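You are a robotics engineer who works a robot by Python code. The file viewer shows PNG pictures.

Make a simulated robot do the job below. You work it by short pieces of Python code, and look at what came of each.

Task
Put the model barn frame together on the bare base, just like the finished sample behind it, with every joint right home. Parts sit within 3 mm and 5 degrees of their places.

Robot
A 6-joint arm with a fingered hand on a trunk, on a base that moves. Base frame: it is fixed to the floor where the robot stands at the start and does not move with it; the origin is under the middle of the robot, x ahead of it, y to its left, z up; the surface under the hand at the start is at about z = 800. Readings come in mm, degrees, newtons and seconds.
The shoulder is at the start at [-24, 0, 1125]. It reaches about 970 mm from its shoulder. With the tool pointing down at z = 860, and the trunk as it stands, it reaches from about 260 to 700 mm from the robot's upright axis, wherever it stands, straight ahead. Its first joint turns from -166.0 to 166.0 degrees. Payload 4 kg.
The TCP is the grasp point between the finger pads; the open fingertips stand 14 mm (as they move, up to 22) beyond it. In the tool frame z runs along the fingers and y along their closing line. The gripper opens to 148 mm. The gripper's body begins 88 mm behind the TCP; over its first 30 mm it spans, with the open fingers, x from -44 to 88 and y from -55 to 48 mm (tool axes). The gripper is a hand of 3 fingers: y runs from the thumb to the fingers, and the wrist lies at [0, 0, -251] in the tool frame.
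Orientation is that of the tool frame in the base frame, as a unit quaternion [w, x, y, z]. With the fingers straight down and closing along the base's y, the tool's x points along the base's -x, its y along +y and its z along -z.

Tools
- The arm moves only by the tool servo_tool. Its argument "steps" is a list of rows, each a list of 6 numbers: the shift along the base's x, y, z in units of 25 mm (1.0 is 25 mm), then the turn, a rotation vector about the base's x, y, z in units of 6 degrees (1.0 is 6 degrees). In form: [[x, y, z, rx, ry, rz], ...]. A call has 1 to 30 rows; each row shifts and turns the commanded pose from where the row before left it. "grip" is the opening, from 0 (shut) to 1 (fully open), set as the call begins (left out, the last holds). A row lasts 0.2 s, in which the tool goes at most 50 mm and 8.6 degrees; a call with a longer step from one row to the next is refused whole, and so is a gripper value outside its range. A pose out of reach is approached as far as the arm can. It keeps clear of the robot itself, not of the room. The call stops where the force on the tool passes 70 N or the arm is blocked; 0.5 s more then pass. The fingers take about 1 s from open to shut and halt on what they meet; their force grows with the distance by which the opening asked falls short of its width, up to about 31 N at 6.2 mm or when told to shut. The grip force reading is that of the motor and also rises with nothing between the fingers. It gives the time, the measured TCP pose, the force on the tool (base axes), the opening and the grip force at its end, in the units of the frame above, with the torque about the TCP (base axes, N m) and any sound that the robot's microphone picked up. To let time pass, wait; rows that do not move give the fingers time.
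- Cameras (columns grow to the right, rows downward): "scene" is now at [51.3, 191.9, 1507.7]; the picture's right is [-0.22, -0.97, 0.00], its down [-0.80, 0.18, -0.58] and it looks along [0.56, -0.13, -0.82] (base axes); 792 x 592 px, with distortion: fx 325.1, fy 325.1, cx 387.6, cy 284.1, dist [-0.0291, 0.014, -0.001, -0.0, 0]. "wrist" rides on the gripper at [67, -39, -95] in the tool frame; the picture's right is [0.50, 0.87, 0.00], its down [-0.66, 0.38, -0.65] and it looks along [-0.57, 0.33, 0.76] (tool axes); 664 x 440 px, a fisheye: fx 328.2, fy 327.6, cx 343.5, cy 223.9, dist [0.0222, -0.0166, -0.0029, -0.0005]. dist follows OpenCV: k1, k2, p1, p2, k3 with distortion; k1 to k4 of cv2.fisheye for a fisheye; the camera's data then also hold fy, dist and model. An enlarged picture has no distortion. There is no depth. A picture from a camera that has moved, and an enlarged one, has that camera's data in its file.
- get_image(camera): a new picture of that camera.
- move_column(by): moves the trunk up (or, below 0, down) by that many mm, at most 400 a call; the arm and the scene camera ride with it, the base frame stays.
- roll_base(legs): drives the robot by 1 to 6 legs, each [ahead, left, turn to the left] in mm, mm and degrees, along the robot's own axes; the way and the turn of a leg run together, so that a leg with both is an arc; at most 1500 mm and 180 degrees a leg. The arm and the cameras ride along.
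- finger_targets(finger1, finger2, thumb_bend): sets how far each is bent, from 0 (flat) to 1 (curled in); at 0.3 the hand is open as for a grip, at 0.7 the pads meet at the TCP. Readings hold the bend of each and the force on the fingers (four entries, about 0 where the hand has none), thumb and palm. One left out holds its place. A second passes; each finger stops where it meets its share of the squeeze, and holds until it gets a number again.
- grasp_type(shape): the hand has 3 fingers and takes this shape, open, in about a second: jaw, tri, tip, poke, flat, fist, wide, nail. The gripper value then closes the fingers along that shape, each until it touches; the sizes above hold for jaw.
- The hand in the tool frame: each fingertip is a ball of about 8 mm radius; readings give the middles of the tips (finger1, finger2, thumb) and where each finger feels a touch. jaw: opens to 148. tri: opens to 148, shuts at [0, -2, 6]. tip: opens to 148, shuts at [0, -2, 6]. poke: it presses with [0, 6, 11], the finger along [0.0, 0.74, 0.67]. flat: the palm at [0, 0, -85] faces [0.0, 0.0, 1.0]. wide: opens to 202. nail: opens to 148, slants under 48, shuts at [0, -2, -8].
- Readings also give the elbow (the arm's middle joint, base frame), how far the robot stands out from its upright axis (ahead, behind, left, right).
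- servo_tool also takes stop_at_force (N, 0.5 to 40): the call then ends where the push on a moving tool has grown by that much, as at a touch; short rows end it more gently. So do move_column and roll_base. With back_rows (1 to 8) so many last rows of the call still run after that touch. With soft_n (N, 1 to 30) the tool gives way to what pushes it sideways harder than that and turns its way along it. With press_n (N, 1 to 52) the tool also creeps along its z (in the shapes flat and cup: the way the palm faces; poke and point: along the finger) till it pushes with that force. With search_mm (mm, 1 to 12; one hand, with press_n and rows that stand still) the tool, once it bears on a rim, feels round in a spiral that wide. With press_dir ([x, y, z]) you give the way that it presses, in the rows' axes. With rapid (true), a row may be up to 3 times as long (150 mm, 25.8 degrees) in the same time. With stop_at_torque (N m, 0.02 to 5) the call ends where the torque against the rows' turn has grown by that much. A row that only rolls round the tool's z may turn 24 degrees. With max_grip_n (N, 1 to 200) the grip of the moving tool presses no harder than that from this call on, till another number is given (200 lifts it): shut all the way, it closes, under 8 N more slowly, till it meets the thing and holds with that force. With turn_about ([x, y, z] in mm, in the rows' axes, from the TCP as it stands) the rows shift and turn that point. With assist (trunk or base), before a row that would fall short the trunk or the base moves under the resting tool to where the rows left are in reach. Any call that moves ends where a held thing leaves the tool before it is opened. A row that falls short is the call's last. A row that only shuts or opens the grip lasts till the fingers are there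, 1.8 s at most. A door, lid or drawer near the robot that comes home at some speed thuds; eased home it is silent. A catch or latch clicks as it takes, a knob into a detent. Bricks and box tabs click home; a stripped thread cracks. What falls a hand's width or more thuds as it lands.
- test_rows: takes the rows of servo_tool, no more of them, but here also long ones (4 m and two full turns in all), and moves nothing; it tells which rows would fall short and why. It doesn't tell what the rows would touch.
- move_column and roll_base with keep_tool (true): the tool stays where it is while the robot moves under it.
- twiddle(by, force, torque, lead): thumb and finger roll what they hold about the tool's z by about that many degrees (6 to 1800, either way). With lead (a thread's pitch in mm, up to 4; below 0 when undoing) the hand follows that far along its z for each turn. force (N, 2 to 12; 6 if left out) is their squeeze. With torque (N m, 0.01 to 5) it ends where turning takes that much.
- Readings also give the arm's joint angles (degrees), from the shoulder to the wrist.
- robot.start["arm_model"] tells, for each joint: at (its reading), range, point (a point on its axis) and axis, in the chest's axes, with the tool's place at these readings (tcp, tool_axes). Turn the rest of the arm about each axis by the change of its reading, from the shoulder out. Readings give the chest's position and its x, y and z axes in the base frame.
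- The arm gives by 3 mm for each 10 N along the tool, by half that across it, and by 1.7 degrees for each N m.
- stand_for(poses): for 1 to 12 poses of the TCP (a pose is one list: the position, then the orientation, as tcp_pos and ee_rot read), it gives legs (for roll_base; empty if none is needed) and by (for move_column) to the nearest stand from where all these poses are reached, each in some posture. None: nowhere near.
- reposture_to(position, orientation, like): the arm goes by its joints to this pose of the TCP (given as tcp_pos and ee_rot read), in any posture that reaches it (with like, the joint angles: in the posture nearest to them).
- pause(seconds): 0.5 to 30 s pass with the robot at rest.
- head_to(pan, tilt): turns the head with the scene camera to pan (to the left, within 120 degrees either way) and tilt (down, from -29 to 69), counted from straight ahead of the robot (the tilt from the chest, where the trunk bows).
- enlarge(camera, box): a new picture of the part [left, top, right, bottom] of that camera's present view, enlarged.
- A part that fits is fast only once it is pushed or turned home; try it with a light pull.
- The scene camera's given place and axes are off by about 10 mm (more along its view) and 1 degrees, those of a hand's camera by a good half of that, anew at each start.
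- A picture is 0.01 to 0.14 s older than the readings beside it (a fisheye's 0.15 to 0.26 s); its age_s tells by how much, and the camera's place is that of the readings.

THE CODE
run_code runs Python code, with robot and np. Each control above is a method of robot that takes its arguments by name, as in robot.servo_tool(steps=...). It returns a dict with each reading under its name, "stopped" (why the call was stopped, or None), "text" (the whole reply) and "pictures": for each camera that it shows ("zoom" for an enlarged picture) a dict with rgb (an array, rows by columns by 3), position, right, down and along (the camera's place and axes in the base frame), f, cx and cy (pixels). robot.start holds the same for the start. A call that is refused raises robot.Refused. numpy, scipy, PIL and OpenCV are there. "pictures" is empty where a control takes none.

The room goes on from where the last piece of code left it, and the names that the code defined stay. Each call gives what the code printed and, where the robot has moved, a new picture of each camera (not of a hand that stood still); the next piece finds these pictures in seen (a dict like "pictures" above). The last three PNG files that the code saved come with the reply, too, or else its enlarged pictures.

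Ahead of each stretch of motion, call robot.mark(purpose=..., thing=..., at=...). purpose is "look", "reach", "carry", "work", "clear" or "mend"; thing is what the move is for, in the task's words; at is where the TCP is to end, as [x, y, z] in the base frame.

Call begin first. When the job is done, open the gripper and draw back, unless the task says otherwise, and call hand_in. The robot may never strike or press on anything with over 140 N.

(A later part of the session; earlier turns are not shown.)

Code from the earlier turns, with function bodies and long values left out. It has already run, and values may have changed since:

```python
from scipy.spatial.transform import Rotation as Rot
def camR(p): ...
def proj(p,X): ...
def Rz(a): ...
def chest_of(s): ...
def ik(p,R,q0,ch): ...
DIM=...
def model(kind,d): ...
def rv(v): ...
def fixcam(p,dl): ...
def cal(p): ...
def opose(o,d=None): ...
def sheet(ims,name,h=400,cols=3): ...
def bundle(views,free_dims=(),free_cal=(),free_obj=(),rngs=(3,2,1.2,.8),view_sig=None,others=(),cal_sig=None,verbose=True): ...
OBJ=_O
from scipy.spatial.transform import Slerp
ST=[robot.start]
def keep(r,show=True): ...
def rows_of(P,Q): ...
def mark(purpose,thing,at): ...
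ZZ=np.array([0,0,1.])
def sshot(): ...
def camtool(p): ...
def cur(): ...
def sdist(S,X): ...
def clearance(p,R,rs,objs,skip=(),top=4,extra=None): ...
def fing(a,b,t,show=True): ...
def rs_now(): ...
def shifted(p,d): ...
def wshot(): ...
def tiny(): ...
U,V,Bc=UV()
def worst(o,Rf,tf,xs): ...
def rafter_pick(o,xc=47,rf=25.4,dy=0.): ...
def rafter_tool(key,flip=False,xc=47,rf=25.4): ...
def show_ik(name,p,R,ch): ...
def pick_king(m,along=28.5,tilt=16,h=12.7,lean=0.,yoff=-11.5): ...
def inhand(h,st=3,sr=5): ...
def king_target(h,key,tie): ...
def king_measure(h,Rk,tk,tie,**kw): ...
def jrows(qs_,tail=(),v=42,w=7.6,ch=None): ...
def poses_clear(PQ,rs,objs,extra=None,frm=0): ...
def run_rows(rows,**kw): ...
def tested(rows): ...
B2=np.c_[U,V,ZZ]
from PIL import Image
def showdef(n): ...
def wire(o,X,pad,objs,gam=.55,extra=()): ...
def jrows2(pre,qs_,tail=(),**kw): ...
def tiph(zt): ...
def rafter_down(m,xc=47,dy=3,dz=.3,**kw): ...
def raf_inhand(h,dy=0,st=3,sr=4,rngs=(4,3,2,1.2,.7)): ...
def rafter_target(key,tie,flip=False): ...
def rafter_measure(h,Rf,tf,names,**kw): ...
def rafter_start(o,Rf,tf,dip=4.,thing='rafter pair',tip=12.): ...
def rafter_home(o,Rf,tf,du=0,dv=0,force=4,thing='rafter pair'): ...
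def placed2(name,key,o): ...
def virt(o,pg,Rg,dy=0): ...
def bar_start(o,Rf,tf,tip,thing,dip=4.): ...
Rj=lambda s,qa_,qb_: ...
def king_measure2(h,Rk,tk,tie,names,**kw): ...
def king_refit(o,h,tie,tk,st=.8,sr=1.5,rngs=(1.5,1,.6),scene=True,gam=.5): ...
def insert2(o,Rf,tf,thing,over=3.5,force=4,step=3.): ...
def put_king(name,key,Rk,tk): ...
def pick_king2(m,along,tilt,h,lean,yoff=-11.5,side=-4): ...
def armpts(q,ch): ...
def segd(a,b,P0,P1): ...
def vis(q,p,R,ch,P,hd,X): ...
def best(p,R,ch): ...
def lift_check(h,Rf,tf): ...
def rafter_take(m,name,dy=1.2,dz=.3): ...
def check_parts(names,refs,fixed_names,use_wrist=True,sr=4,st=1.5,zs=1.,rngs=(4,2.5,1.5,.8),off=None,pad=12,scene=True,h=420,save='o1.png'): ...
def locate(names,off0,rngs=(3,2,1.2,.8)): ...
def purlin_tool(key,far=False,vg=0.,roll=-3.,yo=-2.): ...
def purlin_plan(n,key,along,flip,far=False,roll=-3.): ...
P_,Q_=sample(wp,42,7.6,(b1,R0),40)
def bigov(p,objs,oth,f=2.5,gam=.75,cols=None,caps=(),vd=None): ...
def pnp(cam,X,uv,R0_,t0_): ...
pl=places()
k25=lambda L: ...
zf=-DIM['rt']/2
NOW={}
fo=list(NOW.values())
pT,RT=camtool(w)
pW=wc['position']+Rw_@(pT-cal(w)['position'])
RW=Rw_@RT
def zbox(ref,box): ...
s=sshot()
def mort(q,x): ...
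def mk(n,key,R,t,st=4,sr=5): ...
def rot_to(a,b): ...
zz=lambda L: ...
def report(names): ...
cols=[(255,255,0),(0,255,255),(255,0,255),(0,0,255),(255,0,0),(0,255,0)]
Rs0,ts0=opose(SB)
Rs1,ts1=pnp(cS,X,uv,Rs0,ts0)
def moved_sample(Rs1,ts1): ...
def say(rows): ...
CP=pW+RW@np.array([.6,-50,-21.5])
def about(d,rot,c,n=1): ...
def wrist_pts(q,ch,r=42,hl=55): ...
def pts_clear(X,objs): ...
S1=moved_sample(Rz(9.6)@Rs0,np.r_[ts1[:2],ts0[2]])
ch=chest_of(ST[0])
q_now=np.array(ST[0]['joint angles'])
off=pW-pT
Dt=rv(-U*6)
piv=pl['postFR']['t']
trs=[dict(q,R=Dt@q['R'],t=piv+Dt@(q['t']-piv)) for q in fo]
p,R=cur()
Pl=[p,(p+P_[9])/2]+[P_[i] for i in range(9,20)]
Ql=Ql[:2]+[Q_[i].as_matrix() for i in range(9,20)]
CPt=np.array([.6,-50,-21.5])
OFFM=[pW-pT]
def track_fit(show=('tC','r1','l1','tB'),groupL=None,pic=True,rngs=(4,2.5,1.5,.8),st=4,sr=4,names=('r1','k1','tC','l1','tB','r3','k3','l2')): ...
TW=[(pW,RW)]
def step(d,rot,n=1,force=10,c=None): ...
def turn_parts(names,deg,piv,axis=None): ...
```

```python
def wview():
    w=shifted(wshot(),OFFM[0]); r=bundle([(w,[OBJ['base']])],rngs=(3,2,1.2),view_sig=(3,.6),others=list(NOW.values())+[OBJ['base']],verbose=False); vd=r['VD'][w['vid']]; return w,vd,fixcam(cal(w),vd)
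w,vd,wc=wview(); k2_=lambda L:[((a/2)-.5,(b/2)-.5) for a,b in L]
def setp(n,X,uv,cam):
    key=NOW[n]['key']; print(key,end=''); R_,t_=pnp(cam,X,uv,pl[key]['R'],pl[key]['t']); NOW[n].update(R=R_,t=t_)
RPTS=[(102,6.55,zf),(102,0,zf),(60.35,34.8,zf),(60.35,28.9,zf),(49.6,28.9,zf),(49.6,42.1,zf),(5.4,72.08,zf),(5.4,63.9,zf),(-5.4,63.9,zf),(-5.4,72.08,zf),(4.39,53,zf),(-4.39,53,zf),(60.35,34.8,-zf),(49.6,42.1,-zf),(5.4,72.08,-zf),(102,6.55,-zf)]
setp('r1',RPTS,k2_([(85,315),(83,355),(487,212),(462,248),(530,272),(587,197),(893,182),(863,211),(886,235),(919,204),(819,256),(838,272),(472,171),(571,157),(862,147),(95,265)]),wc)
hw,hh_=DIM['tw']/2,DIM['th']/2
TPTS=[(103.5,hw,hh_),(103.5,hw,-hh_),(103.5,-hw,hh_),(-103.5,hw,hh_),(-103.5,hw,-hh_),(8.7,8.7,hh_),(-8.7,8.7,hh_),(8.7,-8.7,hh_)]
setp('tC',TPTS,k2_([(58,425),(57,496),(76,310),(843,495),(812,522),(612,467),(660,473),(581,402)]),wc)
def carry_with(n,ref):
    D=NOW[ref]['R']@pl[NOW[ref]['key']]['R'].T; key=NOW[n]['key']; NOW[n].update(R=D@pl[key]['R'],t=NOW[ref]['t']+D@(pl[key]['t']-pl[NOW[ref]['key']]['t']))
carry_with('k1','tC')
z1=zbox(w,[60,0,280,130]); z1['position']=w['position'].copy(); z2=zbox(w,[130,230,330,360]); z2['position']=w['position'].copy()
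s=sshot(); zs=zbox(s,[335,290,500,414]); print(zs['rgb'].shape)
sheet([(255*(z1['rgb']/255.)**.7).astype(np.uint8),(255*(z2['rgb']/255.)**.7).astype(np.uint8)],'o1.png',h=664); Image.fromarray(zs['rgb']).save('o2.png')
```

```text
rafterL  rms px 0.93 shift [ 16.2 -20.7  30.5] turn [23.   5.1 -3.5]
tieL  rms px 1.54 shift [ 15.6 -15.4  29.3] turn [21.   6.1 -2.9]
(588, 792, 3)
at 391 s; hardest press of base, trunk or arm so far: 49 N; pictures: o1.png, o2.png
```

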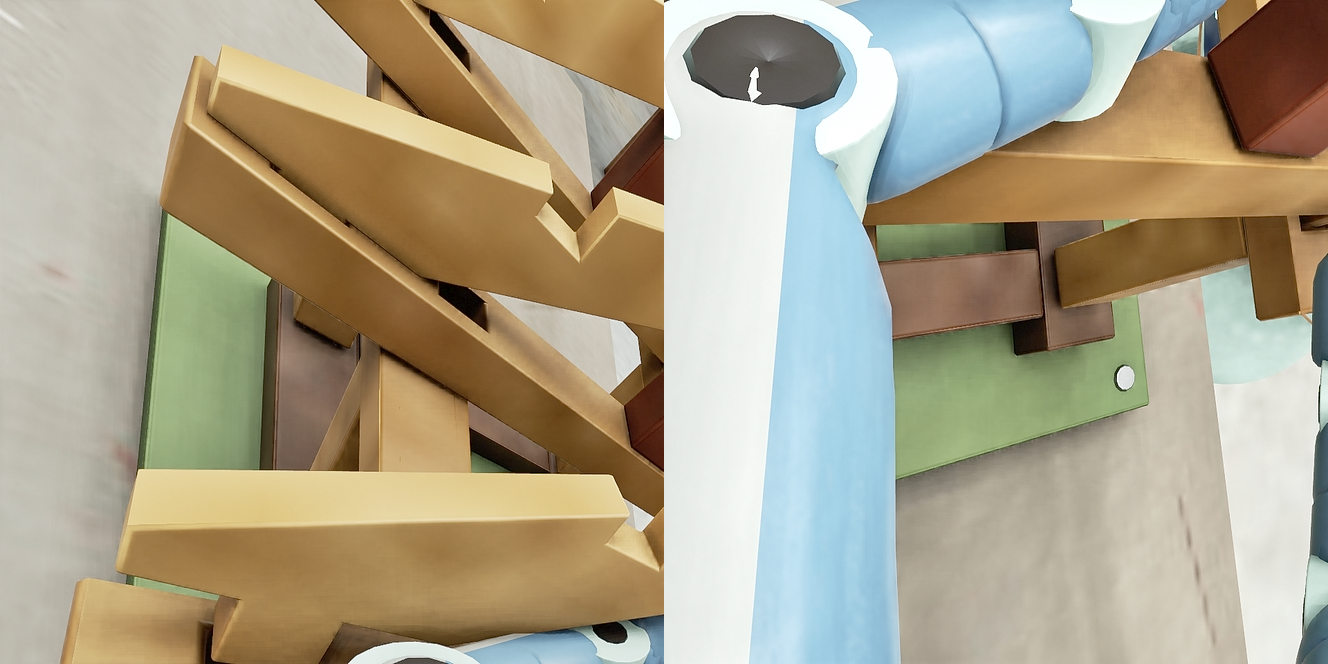

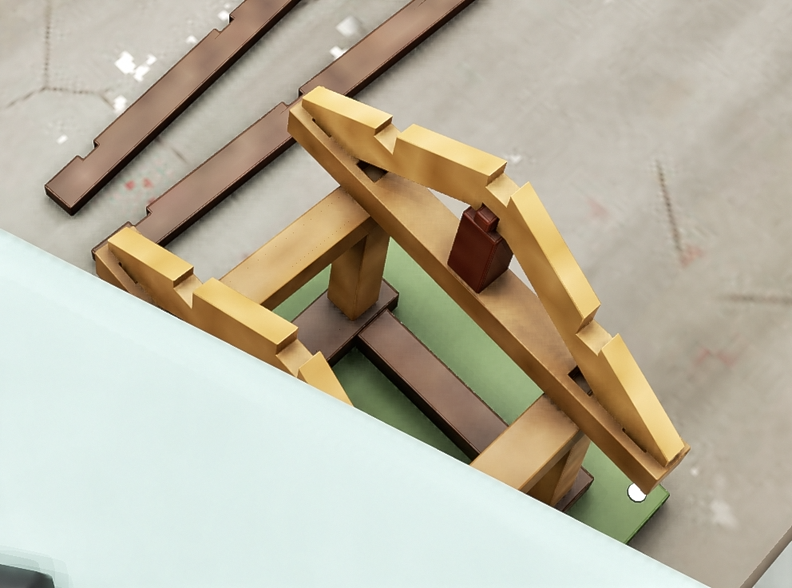

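```python
r=robot.get_image(camera='wrist'); print({k_:r.get(k_) for k_ in('time_s','force','finger forces','touch','fingertips')})
w,vd,wc=wview(); Image.fromarray(bigov(w,[NOW['r1'],NOW['tC']],[NOW['r1'],NOW['tC'],NOW['k1']],f=2.5,vd=vd,cols=cols,caps=w['caps'])).save('o1.png')
```

```text
{'time_s': None, 'force': None, 'finger forces': None, 'touch': None, 'fingertips': None}
at 391 s; hardest press of base, trunk or arm so far: 49 N; pictures: o1.png
```

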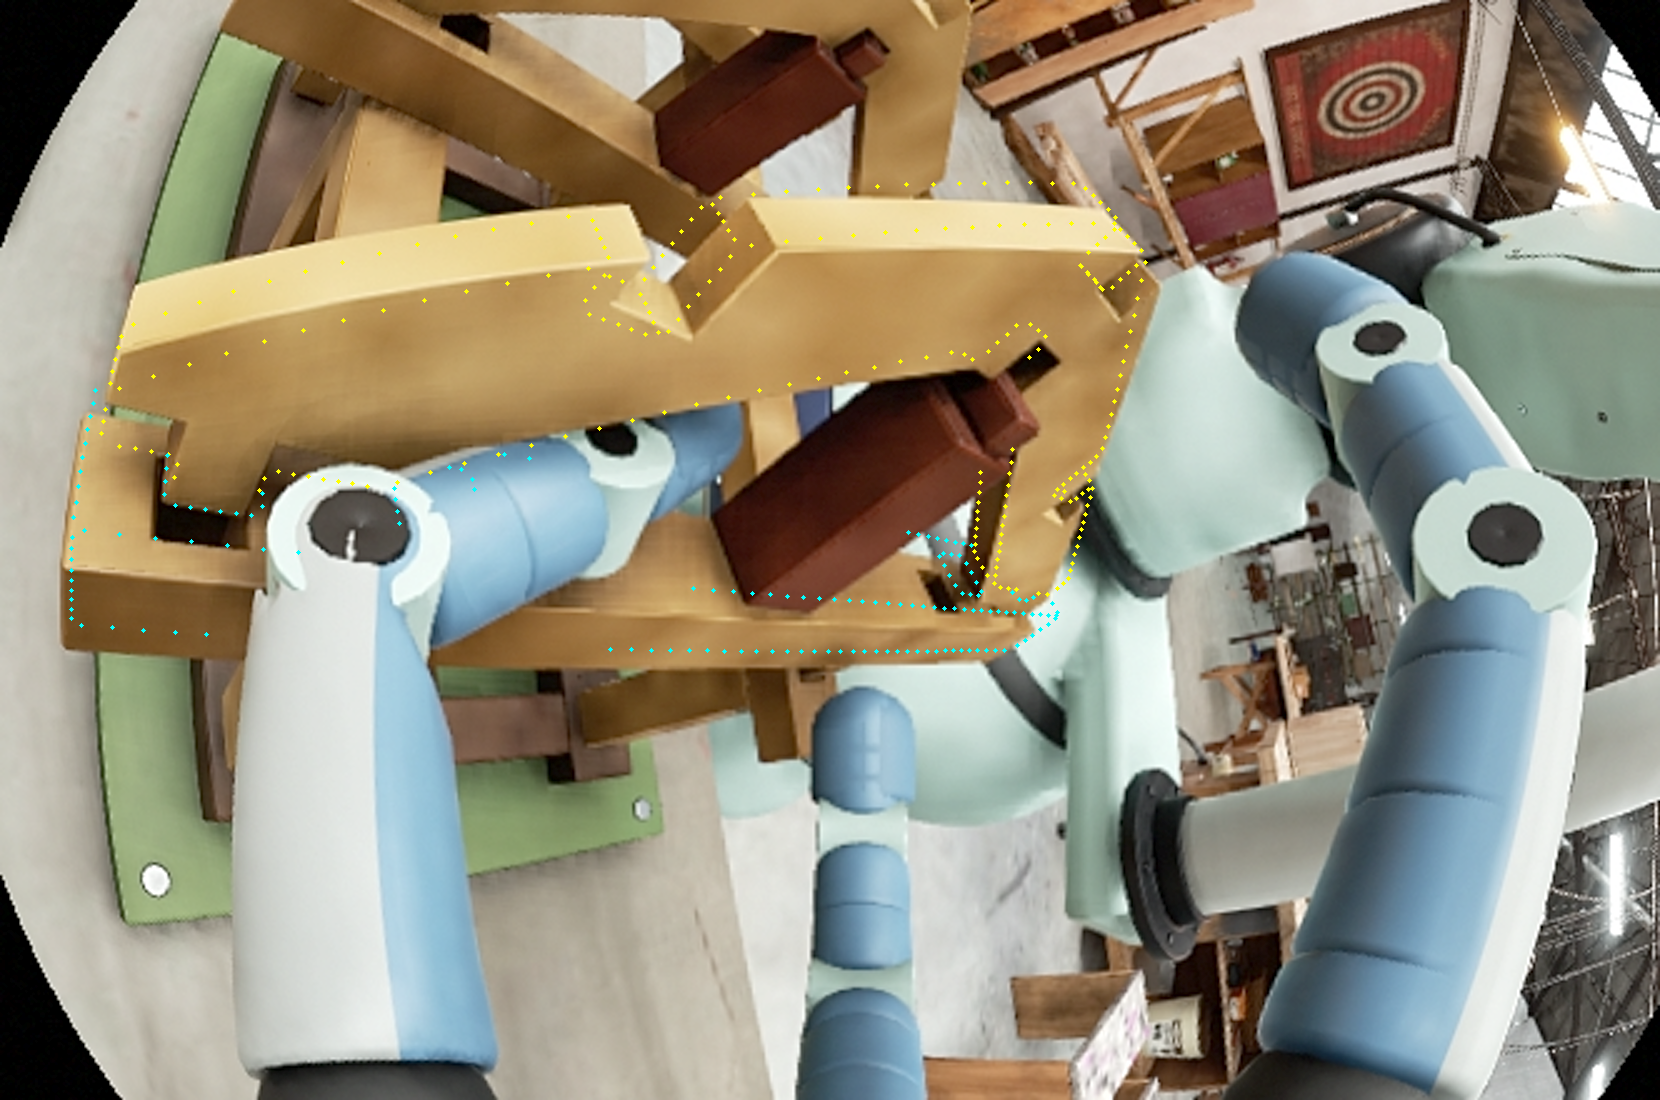

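```python
setp('r1',RPTS,k25([(122,355),(108,402),(651,259),(610,301),(692,340),(777,250),(1143,252),(1100,291),(1120,320),(1159,282),(1041,341),(1060,361),(629,205),(749,197),(1103,207),(137,288)]),wc)
setp('tC',TPTS,k25([(65,565),(65,648),(84,414),(1033,630),(992,661),(752,605),(815,611),(713,515)]),wc); carry_with('k1','tC')
z1=zbox(w,[60,0,280,130]); z1['position']=w['position'].copy(); c1=fixcam(cal(z1),vd)
setp('r3',[(102,6.55,zf),(102,0,zf),(102,6.55,-zf),(60.35,34.8,zf),(60.35,34.8,-zf),(60.35,28.9,zf),(49.6,28.9,zf),(49.6,42.1,zf),(49.6,42.1,-zf)],[(216,77),(208,111),(222,46),(552,194),(549,163),(536,217),(579,261),(617,217),(614,188)],c1)
for n in('k3','tB'): carry_with(n,'r3')
aM=mort(NOW['tB'],60.2); D=rv(U*3.5)@rv(V*5.5); NOW['l1'].update(R=D@pl['plateF']['R'],t=aM-D@ZZ*6.83)
w,vd=track_fit(show=('tC','k1','r1','l1','tB','r3','l2'),rngs=(3,2,1.2,.8))
print(clearance(*TW[0],rs_now(),list(NOW.values()),top=5))
```

```text
rafterL  rms px 0.7 shift [ 16.2 -20.3  30.3] turn [20.8  1.9 -4.1]
tieL  rms px 1.36 shift [ 16.2 -13.1  26.3] turn [19.5  4.4 -2. ]
rafterM  rms px 1.06 shift [10.2 -9.3 12.6] turn [ 3.7  1.4 -3.6]
tieL [ 16.7 -12.9  24.6] [17.6  4.8 -2.4]
kingL [ 16.1 -16.3  24.3] [19.2  1.4 -4.2]
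rafterL [ 16.8 -20.4  30.2] [20.1  1.9 -3.9]
plateF [10.4 -9.6  9.2] [ 3.4  5.7 -0.3]
tieM [11.2 -7.5 12.7] [ 4.2  1.3 -3.4]
rafterM [ 10.6 -11.5  11.8] [ 4.   0.9 -1.6]
plateN [ 8.7 -4.7  3.5] [ 0.6  4.7 -1. ]
tie L mortises [array([ 15.7, -12. ,  19.6]), array([16.3, -8.6, 30.4])]
[('tC', (-1.3, 'thm')), ('r1', (0.1, 'thm')), ('k1', (8.9, 'thtip')), ('pB', (18.9, 'f2tip')), ('l1', (22.5, 'thm'))]
at 391 s; hardest press of base, trunk or arm so far: 49 N; pictures: o1.png
```

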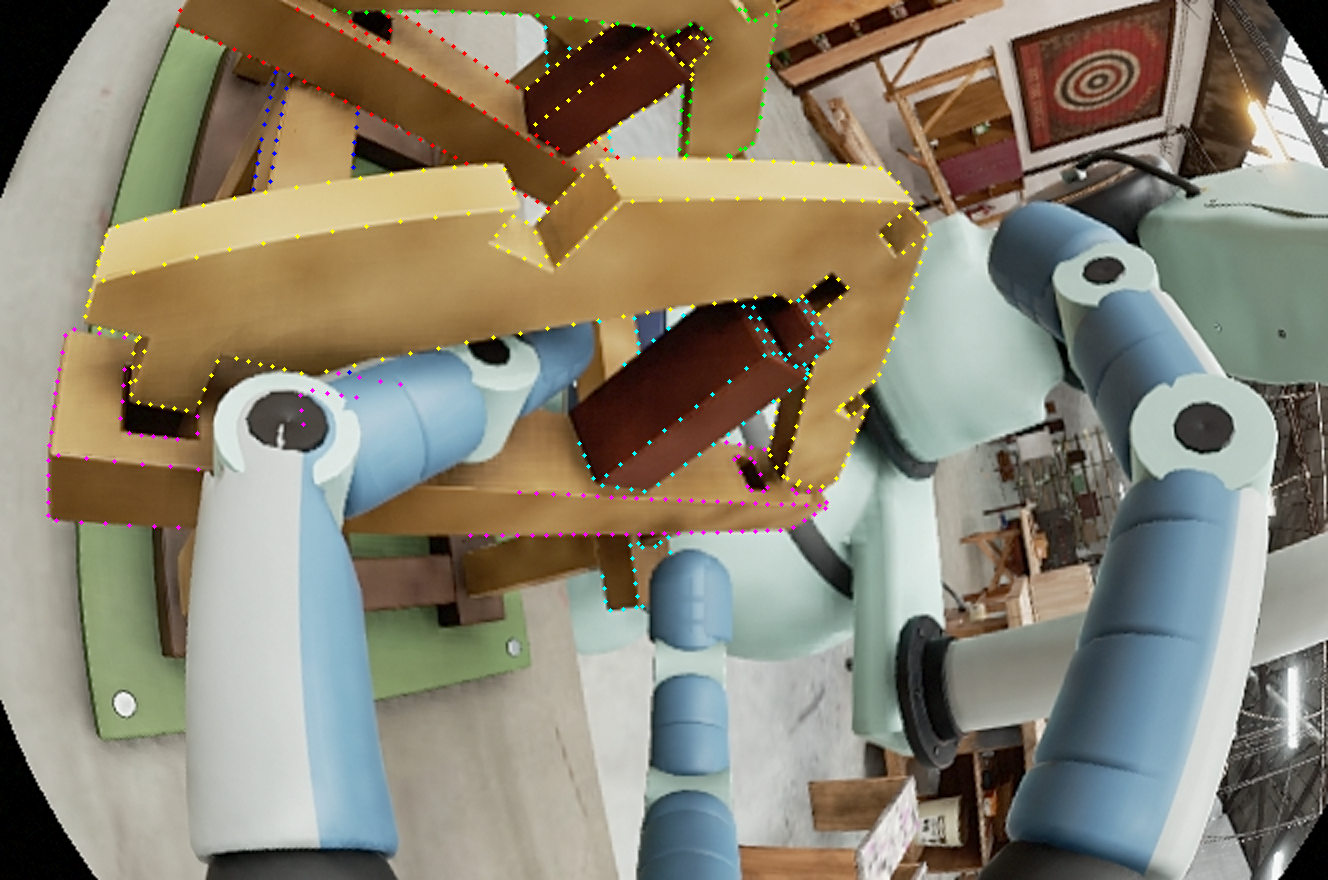

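```python
def rel_to(a,pt,b): return (NOW[a]['t']+NOW[a]['R']@np.array(pt,float)-NOW[b]['t'])@NOW[b]['R']
print('rafter far tenon tip in tie frame',rel_to('r1',(88,-12,0),'tC').round(1),'near',rel_to('r1',(-88,-12,0),'tC').round(1),'slot',rel_to('r1',(0,44,0),'k1').round(1))
l=NOW['l1']; hl=l['t']+l['R']@[105.3,0,0]; print('plate hole L',((hl-pl['plateF']['t']-V*105.3)@B2).round(1))
tm=NOW['tC']; ax=mort(tm,60.2)-hl; print('hole to tie mortise',(ax@B2).round(1))
foot=pl['postFL']['t']+ZZ*12.8; D=rot_to(ZZ,hl-foot); mk('pA','postFL',D@pl['postFL']['R'],foot)
z2=zbox(w,[50,200,230,320]); z2['position']=w['position'].copy()
sheet([bigov(z2,[NOW['l1'],NOW['pA']],[NOW['l1'],NOW['pA'],NOW['tC']],f=1,vd=vd,cols=cols),(255*(z2['rgb']/255.)**.7).astype(np.uint8)],'o1.png',h=664)
```

```text
rafter far tenon tip in tie frame [87.6 -3.8  8.4] near [-88.1  -1.   -0.9] slot [50.9 -2.6 -1.2]
plate hole L [11.2 -9.7 15.3]
hole to tie mortise [ 4.5 -2.3 11.1]
at 391 s; hardest press of base, trunk or arm so far: 49 N; pictures: o1.png
```

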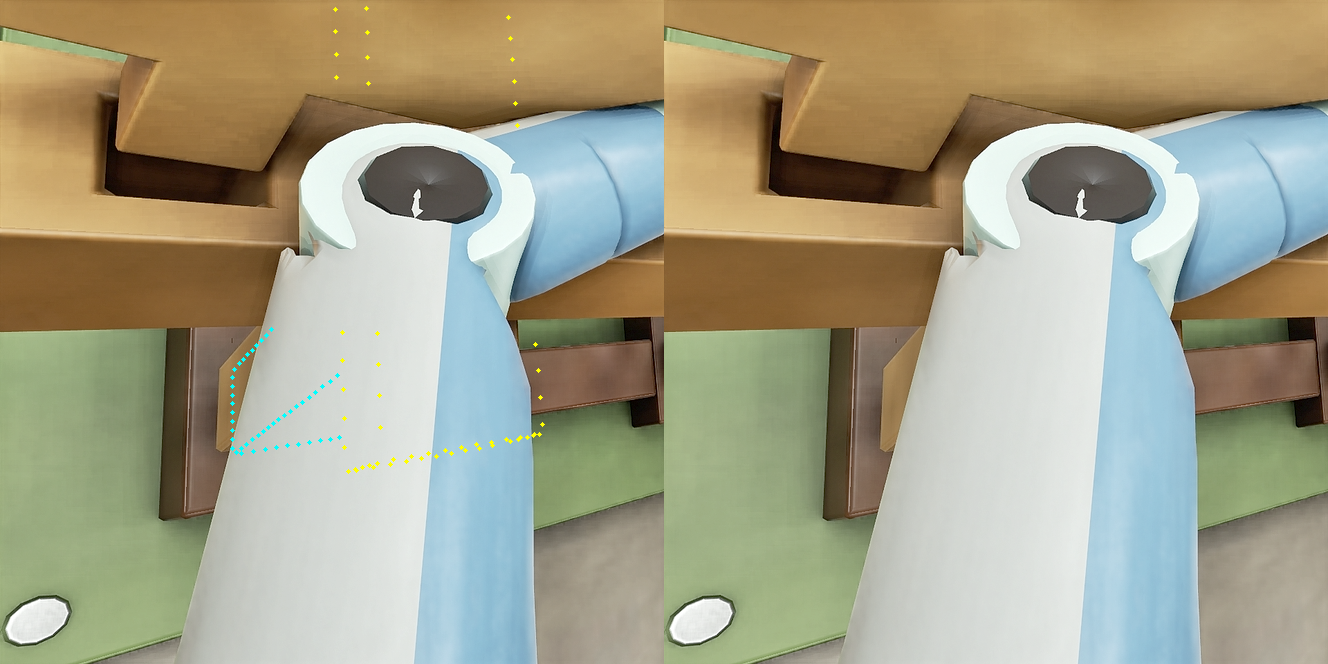

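```python
def shift_parts(names,d):
    for n in names: NOW[n]['t']=NOW[n]['t']+B2@np.array(d,float)
r=step((-2,3,-4),(0,0,1.5),force=6); r=keep(robot.pause(seconds=.6),False); print((np.array(r['force'])@B2).round(1),r['finger forces'],r['touch'])
shift_parts(['r1','k1','tC'],(-1.5,2.5,-3)); shift_parts(['l1','tB','r3','k3'],(-1,1.5,-1))
w,vd=track_fit(show=('tC','k1','r1','l1','tB','r3','l2'),rngs=(5,3.5,2,1.2,.8))
```

```text
F(u,v,z) [-0.1  2.   0. ] ff [0.0, 0.1, 0.0, 0.0, 2.8, 0.1] None [] [None, None, [5.8, -51.2, -25.1]]
[-0.3  2.  -0.4] [0.0, 0.0, 0.0, 0.0, 2.6, 0.0] [None, None, [6.9, -51.0, -23.9]]
tieL [ 14.6 -10.3  21.4] [15.3  1.3 -1.7]
kingL [ 13.9 -14.   19.2] [18.8 -1.6 -4.1]
rafterL [ 14.2 -18.1  25.1] [19.5 -0.3 -3.5]
plateF [ 9.  -7.8  6.3] [ 5.   6.3 -0.7]
tieM [10.5 -5.7 10.5] [ 3.3  0.7 -3.3]
rafterM [ 9.6 -9.9  9.3] [ 3.3 -0.1 -1. ]
plateN [ 8.2 -4.7  3.6] [ 0.4  4.8 -0.5]
tie L mortises [array([14.4, -9.6, 20.1]), array([14.5, -6.5, 23.3])]
at 392 s; hardest press of base, trunk or arm so far: 49 N; pictures: scene, wrist, o1.png
```

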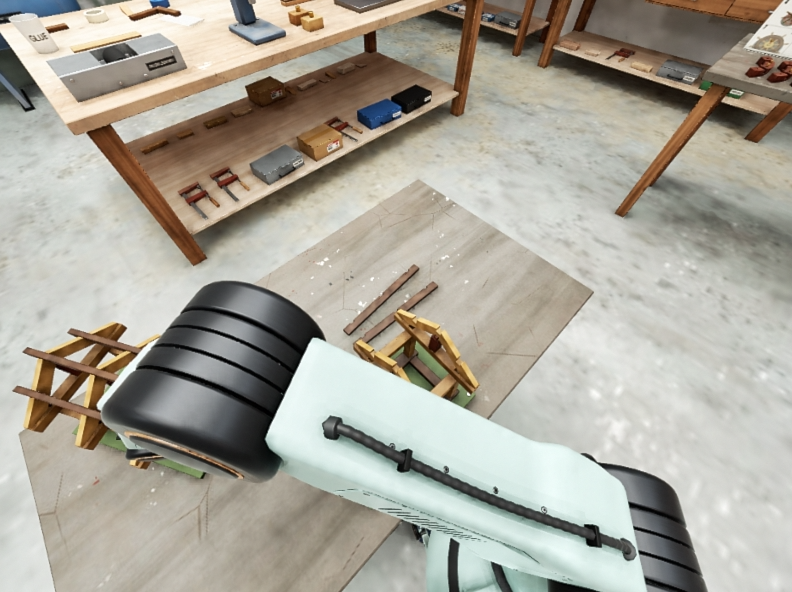

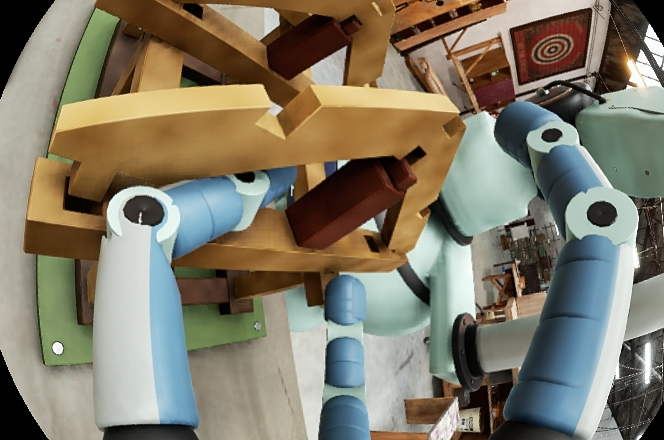

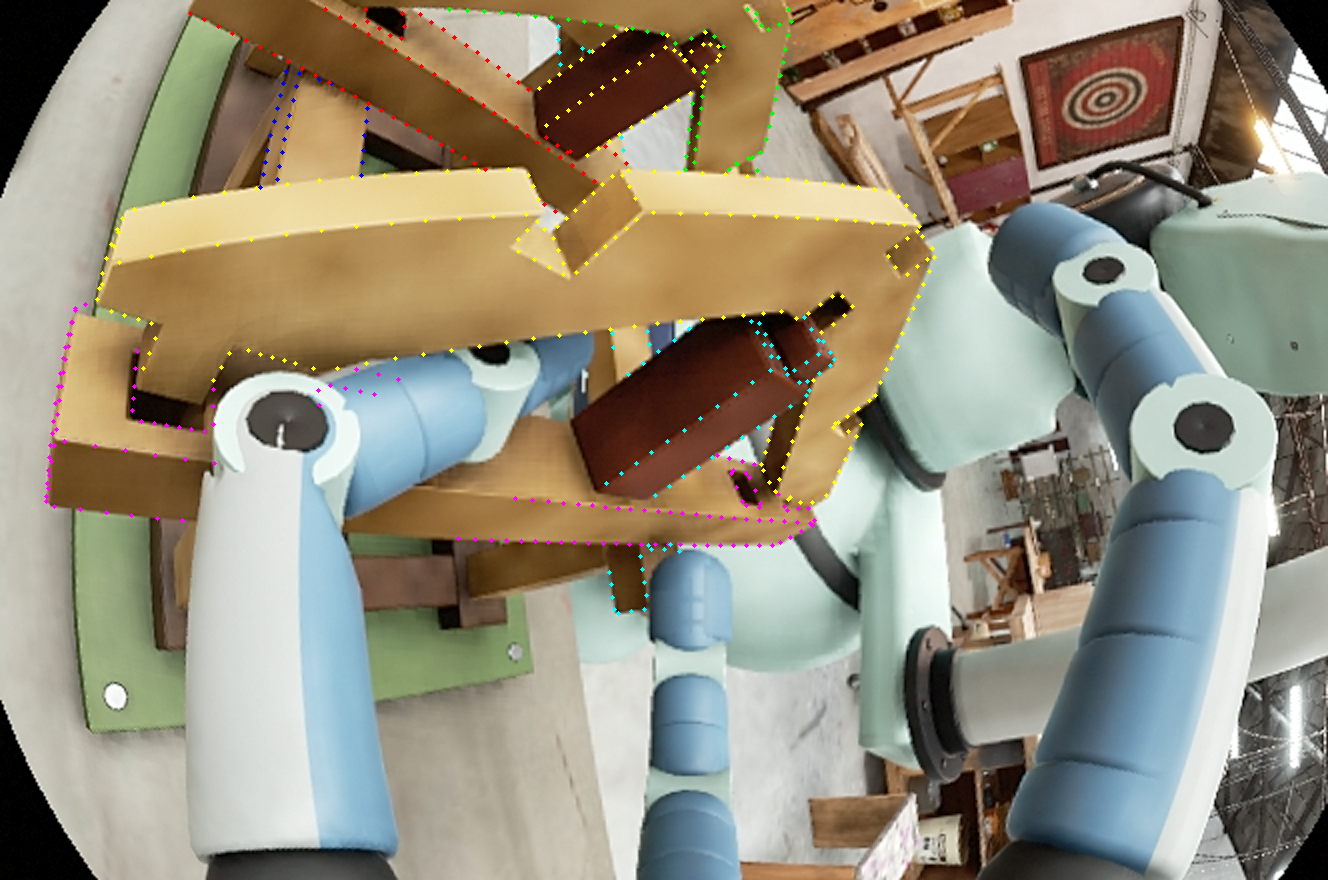

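```python
r=step((-3,4,-1.5),(0,0,1.5),force=5); r=keep(robot.pause(seconds=.6),False); print((np.array(r['force'])@B2).round(1),r['finger forces'],r['touch'])
shift_parts(['r1','k1','tC'],(-1.5,3,-2)); shift_parts(['l1','tB','r3','k3'],(-1,2,-.5)); turn_parts(['r1','k1','tC'],-1.5,NOW['tC']['t'])
w,vd=track_fit(show=('tC','k1','r1','l1','tB','r3','l2'),rngs=(5,3.5,2,1.2,.8))
print('rafter far tenon tip in tie frame',rel_to('r1',(88,-12,0),'tC').round(1),'near',rel_to('r1',(-88,-12,0),'tC').round(1),'slot',rel_to('r1',(0,44,0),'k1').round(1)); print(clearance(*TW[0],rs_now(),list(NOW.values()),top=5))
```

```text
F(u,v,z) [-0.5  0.6 -0.4] ff [0.0, 0.0, 0.0, 0.1, 0.5, 0.1] None [] [None, None, [7.6, -48.7, -22.6]]
[-0.8 -0.3 -0.6] [0.0, 0.0, 0.1, 0.1, 0.5, 0.0] [None, None, [8.2, -49.2, -23.4]]
tieL [12.2 -6.9 23.1] [12.1  1.4 -1.7]
kingL [ 12.3 -11.2  15. ] [18.3 -6.9 -4.1]
rafterL [ 11.5 -15.1  21.6] [17.6 -2.  -2.3]
plateF [ 7.2 -4.3  3.9] [ 6.7  6.2 -1.2]
tieM [ 9. -4.  9.] [ 2.7  0.4 -2.4]
rafterM [ 8.2 -8.7  7.7] [ 2.5 -0.4  0. ]
plateN [ 7.  -4.4  3.4] [0.3 3.8 0.1]
tie L mortises [array([12. , -6.8, 21.6]), array([12.1, -3.4, 24.9])]
rafter far tenon tip in tie frame [87.8 -5.8  1.7] near [-87.9  -5.   -8.3] slot [51.4 -1.1 -4.2]
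[('tC', (-9.5, 'thm')), ('r1', (0.2, 'thm')), ('pA', (8.6, 'thm')), ('k1', (10.8, 'thtip')), ('pB', (13.9, 'f2tip'))]
at 393 s; hardest press of base, trunk or arm so far: 49 N; pictures: scene, wrist, o1.png
```

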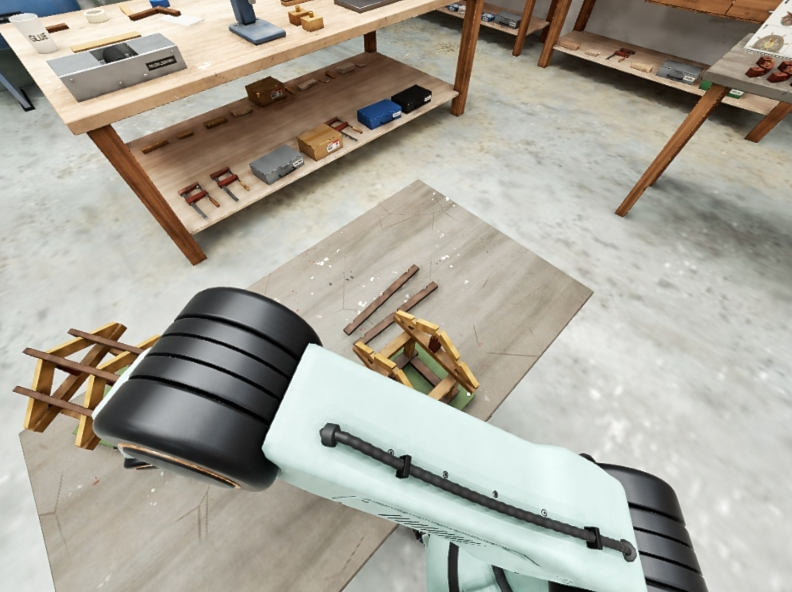

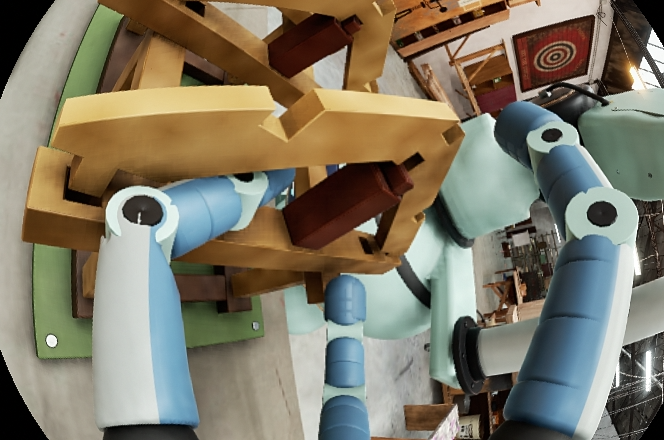

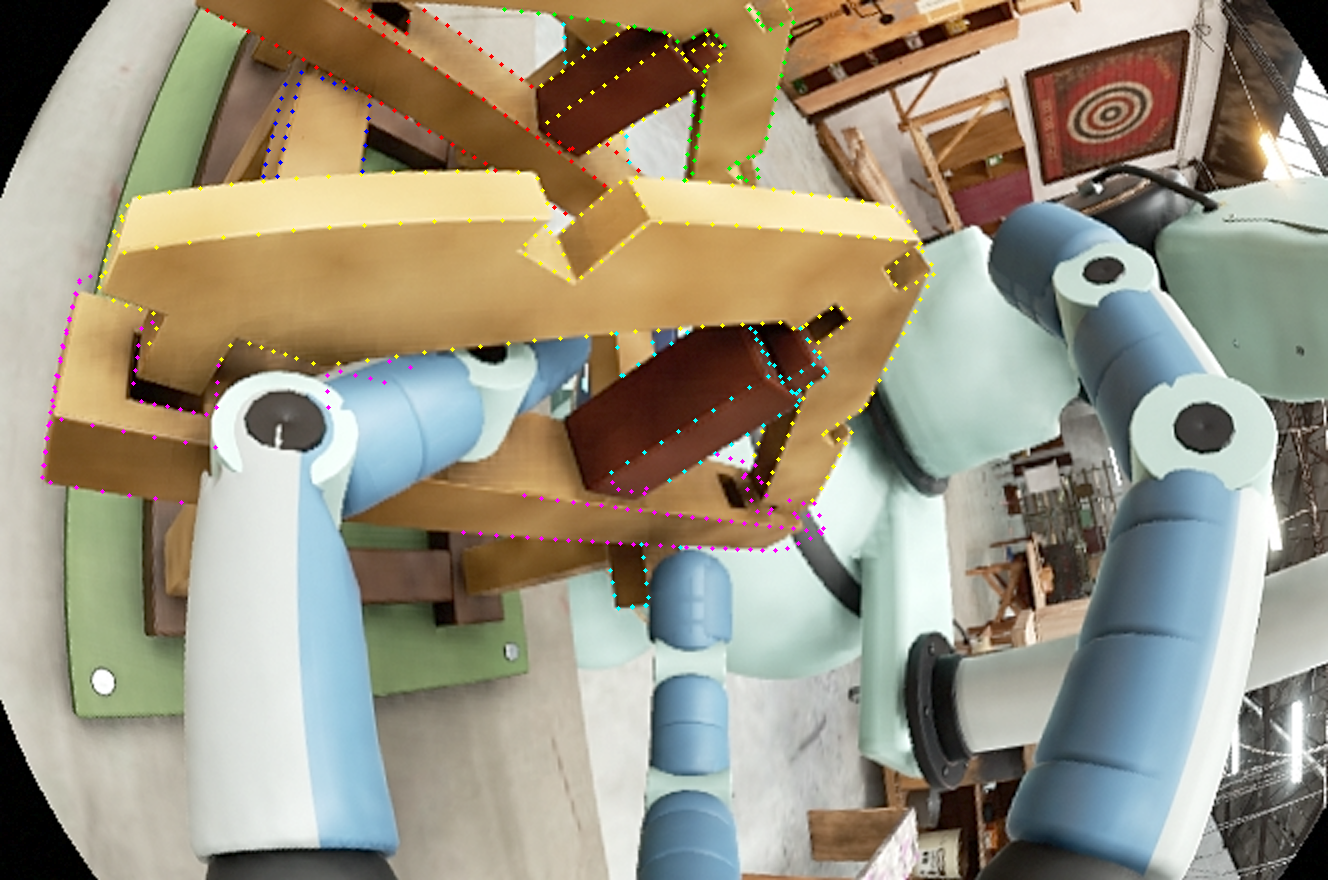

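```python
w,vd,wc=wview()
setp('tC',TPTS,k2_([(55,418),(45,481),(78,293),(803,521),(775,548),(588,491),(635,497),(567,420)]),wc); carry_with('k1','tC')
w,vd=track_fit(show=('tC','k1','r1','l1','tB','r3','l2'),rngs=(2,1.2,.8),st=2,sr=2,pic=False)
print('rafter far tenon tip in tie frame',rel_to('r1',(88,-12,0),'tC').round(1),'near',rel_to('r1',(-88,-12,0),'tC').round(1),'slot',rel_to('r1',(0,44,0),'k1').round(1)); print(clearance(*TW[0],rs_now(),list(NOW.values()),top=5))
def gz(ref,box,g=.65):
    z=zbox(ref,box); z['position']=ref['position'].copy(); return z,(255*(z['rgb']/255.)**g).astype(np.uint8)
sheet([gz(w,b)[1] for b in([20,140,140,260],[55,235,145,325],[280,225,400,345])],'o1.png',h=600)
```

```text
tieL  rms px 1.67 shift [11.1 -9.6 17.2] turn [15.7  1.6 -1.2]
tieL [12.  -8.5 16.9] [14.9  1.8 -1.9]
kingL [  9.7 -12.6  15.5] [15.1  0.5 -2.8]
rafterL [ 11.4 -15.3  21.7] [17.8 -1.9 -2.3]
plateF [ 7.4 -4.1  4.2] [ 6.7  5.9 -1.2]
tieM [ 9.  -4.4  8.9] [ 2.7  0.4 -2.4]
rafterM [ 8.2 -8.9  7.6] [ 2.5 -0.4 -0. ]
plateN [ 6.8 -4.5  3.3] [0.3 3.8 0.2]
tie L mortises [array([11.8, -8.1, 15.1]), array([11.9, -4.6, 19.2])]
rafter far tenon tip in tie frame [87.7 -2.5  8.3] near [-87.9  -2.5  -2.8] slot [50.6 -3.  -0.1]
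[('tC', (-2.8, 'thm')), ('r1', (0.1, 'thm')), ('pA', (8.6, 'thm')), ('k1', (11.5, 'thtip')), ('pB', (13.9, 'f2tip'))]
at 393 s; hardest press of base, trunk or arm so far: 49 N; pictures: o1.png
```

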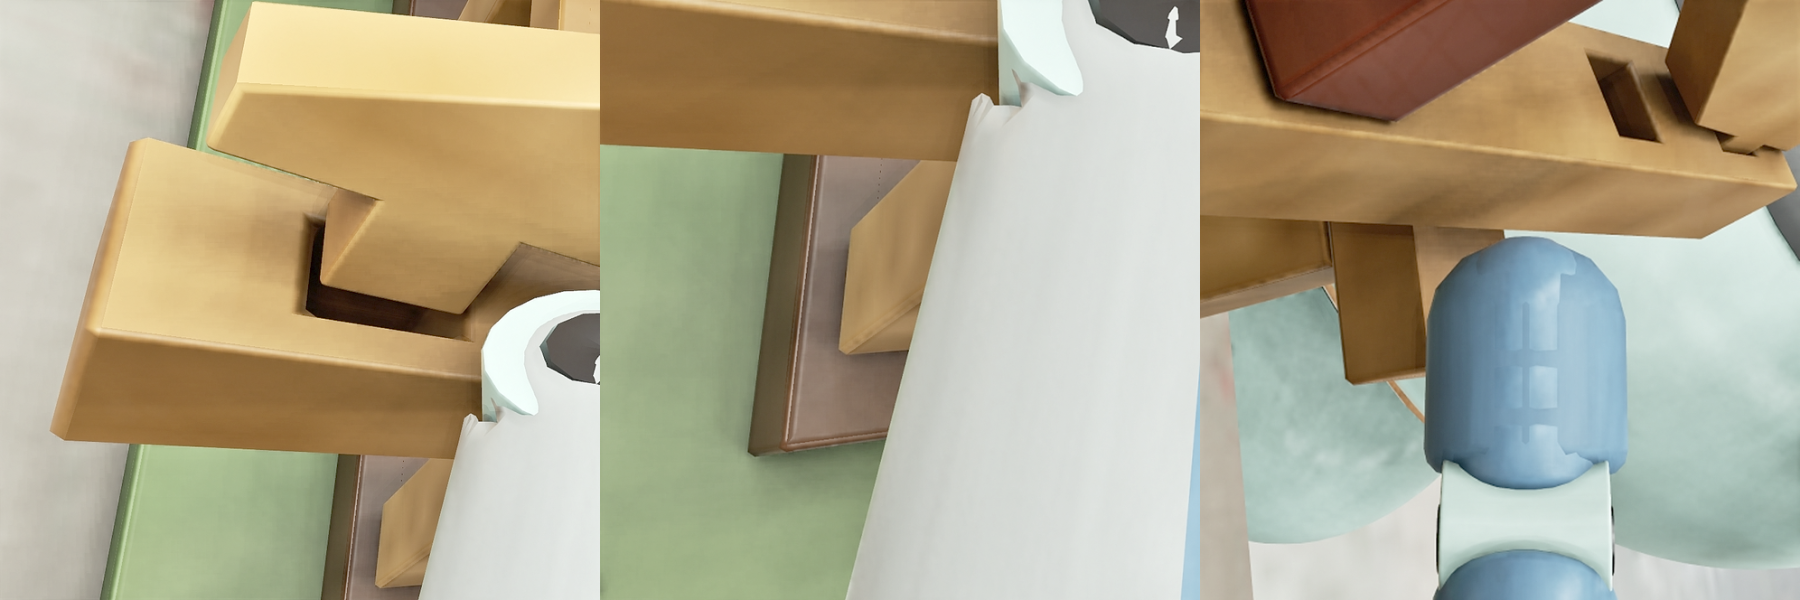

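```python
def post_foot(w,vd,box=(55,235,145,325)):
    z,_=gz(w,list(box),.7); best=None
    for zz_ in (0,4,8,12.8):
        q=dict(NOW['pA']); top=mort(NOW['tC'],60.2); foot=pl['postFL']['t']+ZZ*zz_; D=rot_to(ZZ,top-foot+ZZ*0); q['R']=D@pl['postFL']['R']; q['t']=foot+D@ZZ*0+(D@ZZ-ZZ)*[1,1,0]*zz_
        print(zz_,proj(fixcam(cal(z),vd),np.array([q['t']+q['R']@[0,8.7,s_*8.7] for s_ in(1,-1)])).round().tolist(),end=' ')
    print(z['rgb'].shape); return z
z=post_foot(w,vd)
r=step((-2,3,-2.5),(0,0,1.5),force=5); r=keep(robot.pause(seconds=.6),False); print((np.array(r['force'])@B2).round(1),r['finger forces'],r['touch'])
w,vd,wc=wview(); Image.fromarray(bigov(w,[],[],f=2)).save('o1.png')
```

```text
0 [[256.0, 399.0], [268.0, 264.0]] 4 [[262.0, 395.0], [274.0, 257.0]] 8 [[268.0, 389.0], [280.0, 250.0]] 12.8 [[275.0, 383.0], [287.0, 241.0]] (664, 664, 3)
F(u,v,z) [-0.9  1.1  0.4] ff [0.0, 0.0, 0.1, 0.1, 0.8, 0.1] None [] [None, None, [7.5, -48.4, -20.5]]
[-1.   0.8 -0.7] [0.0, 0.1, 0.0, 0.0, 0.9, 0.0] [None, None, [7.9, -47.7, -20.0]]
at 395 s; hardest press of base, trunk or arm so far: 49 N; pictures: scene, wrist, o1.png
```

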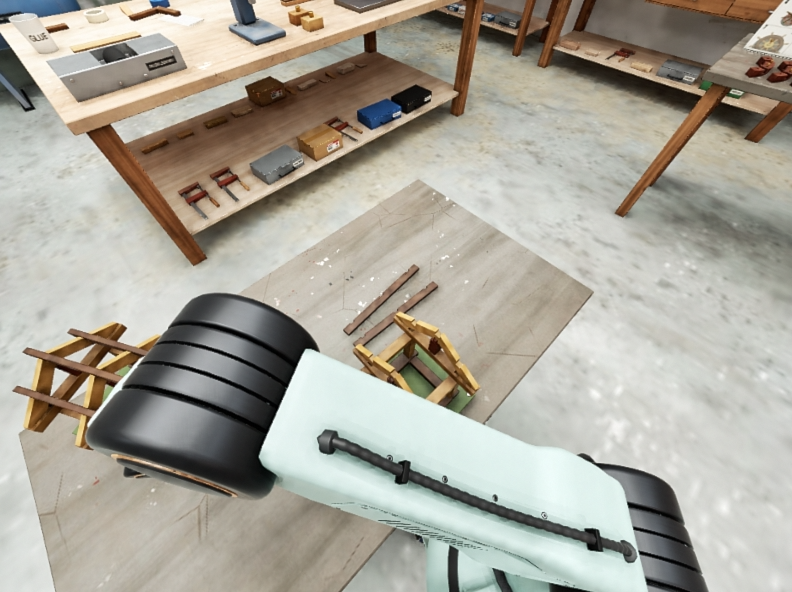

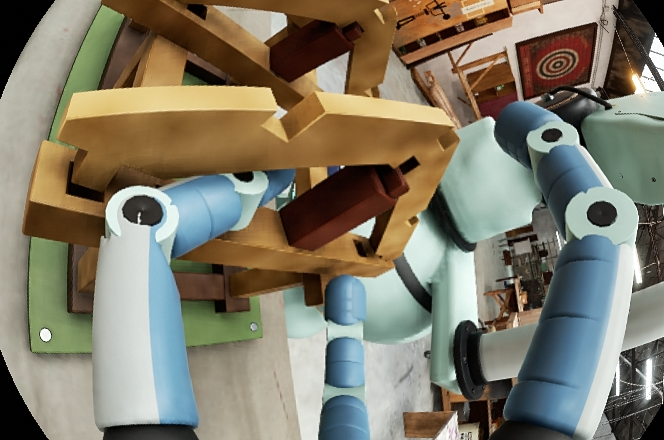

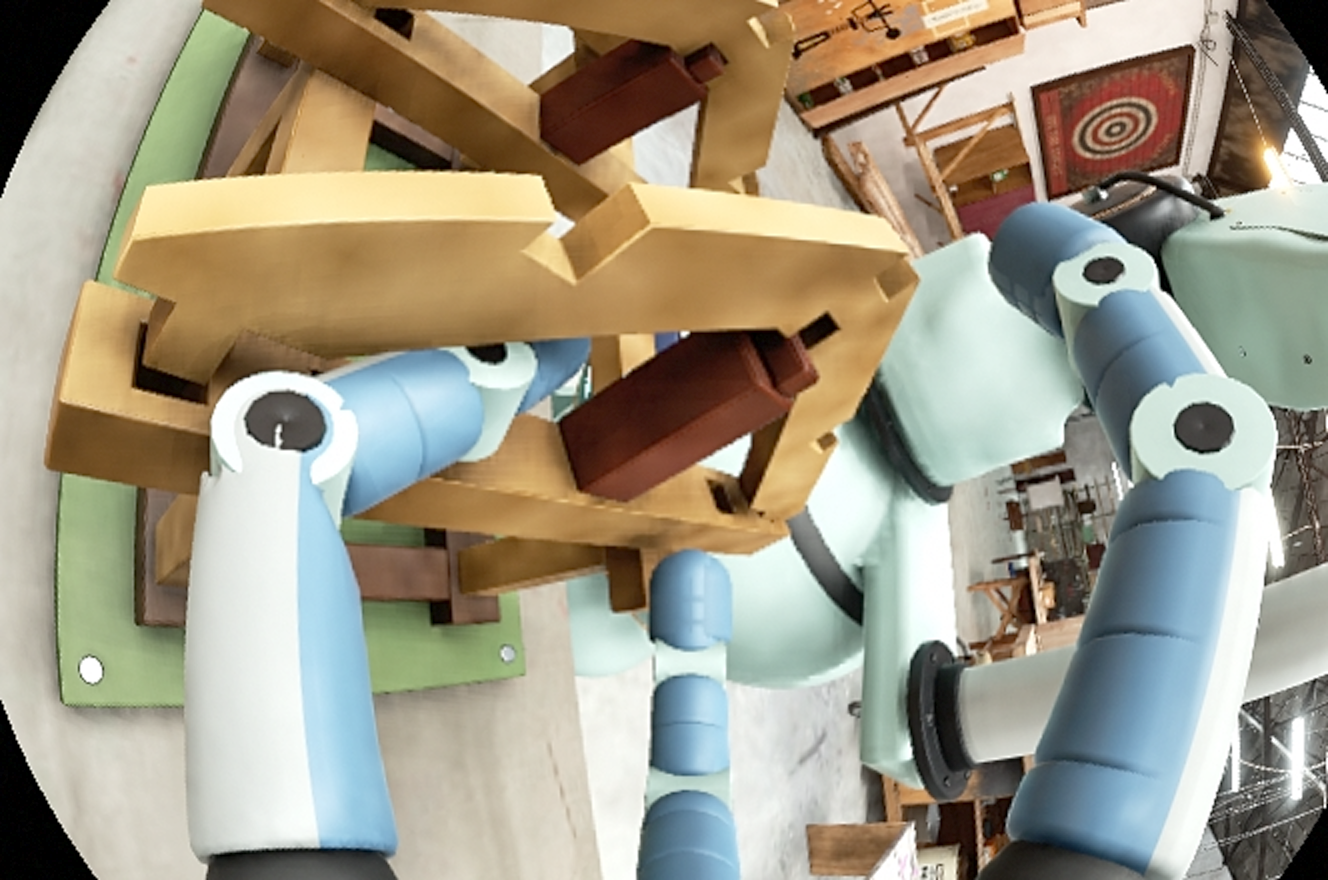

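```python
setp('r1',RPTS,k2_([(129,238),(115,274),(555,221),(522,248),(574,285),(648,226),(903,252),(873,281),(885,302),(919,278),(827,311),(839,327),(544,174),(631,183),(884,217),(147,186)]),wc)
setp('tC',TPTS,k2_([(60,402),(46,468),(86,281),(787,533),(752,554),(580,491),(624,501),(557,422)]),wc); carry_with('k1','tC')
shift_parts(['l1','tB','r3','k3'],(-1.5,2,-1.5)); aM=mort(NOW['tB'],60.2); D=rv(U*1.5)@rv(V*4); NOW['l1'].update(R=D@pl['plateF']['R'],t=aM-D@ZZ*6.83-ZZ*2)
def state(pic=True,**kw):
    w,vd=track_fit(show=('tC','k1','r1','l1','tB','r3','l2'),pic=pic,**kw)
    print('rafter far tenon tip in tie frame',rel_to('r1',(88,-12,0),'tC').round(1),'near',rel_to('r1',(-88,-12,0),'tC').round(1),'slot',rel_to('r1',(0,44,0),'k1').round(1)); print(clearance(*TW[0],rs_now(),[q for q in NOW.values() if q['name']!='pA'],top=5)); return w,vd
w,vd=state(rngs=(2.5,1.5,.8),st=3,sr=2)
```

```text
rafterL  rms px 1.1 shift [  6.9 -14.7  16.4] turn [17.8 -4.  -1.7]
tieL  rms px 1.29 shift [ 7.8 -8.  11.8] turn [15.9 -0.7 -0.4]
tieL [ 7.7 -8.  11.4] [15.5 -0.7 -0.9]
kingL [  6.5 -11.1  12. ] [15.4 -1.1 -1.7]
rafterL [  6.5 -14.4  17.6] [18.3 -3.9 -1.8]
plateF [ 5.  -3.4  4.1] [1.5 3.4 0.6]
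tieM [ 5.6 -2.6  6.5] [ 0.7  0.  -2.1]
rafterM [ 7.1 -4.7  5.8] [-0.8 -0.2 -0.3]
plateN [ 5.7 -3.4  3.3] [ 0.1  2.9 -0.2]
tie L mortises [array([ 7.8, -6.8, 12.3]), array([ 7.8, -4.7, 11.1])]
rafter far tenon tip in tie frame [87.6 -2.5  9. ] near [-88.1  -0.9  -1. ] slot [50.2 -4.   2. ]
[('tC', (-0.7, 'thm')), ('r1', (-0.1, 'thm')), ('k1', (11.2, 'thtip')), ('pB', (12.2, 'f2tip')), ('l1', (23.5, 'thm'))]
at 395 s; hardest press of base, trunk or arm so far: 49 N; pictures: o1.png
```

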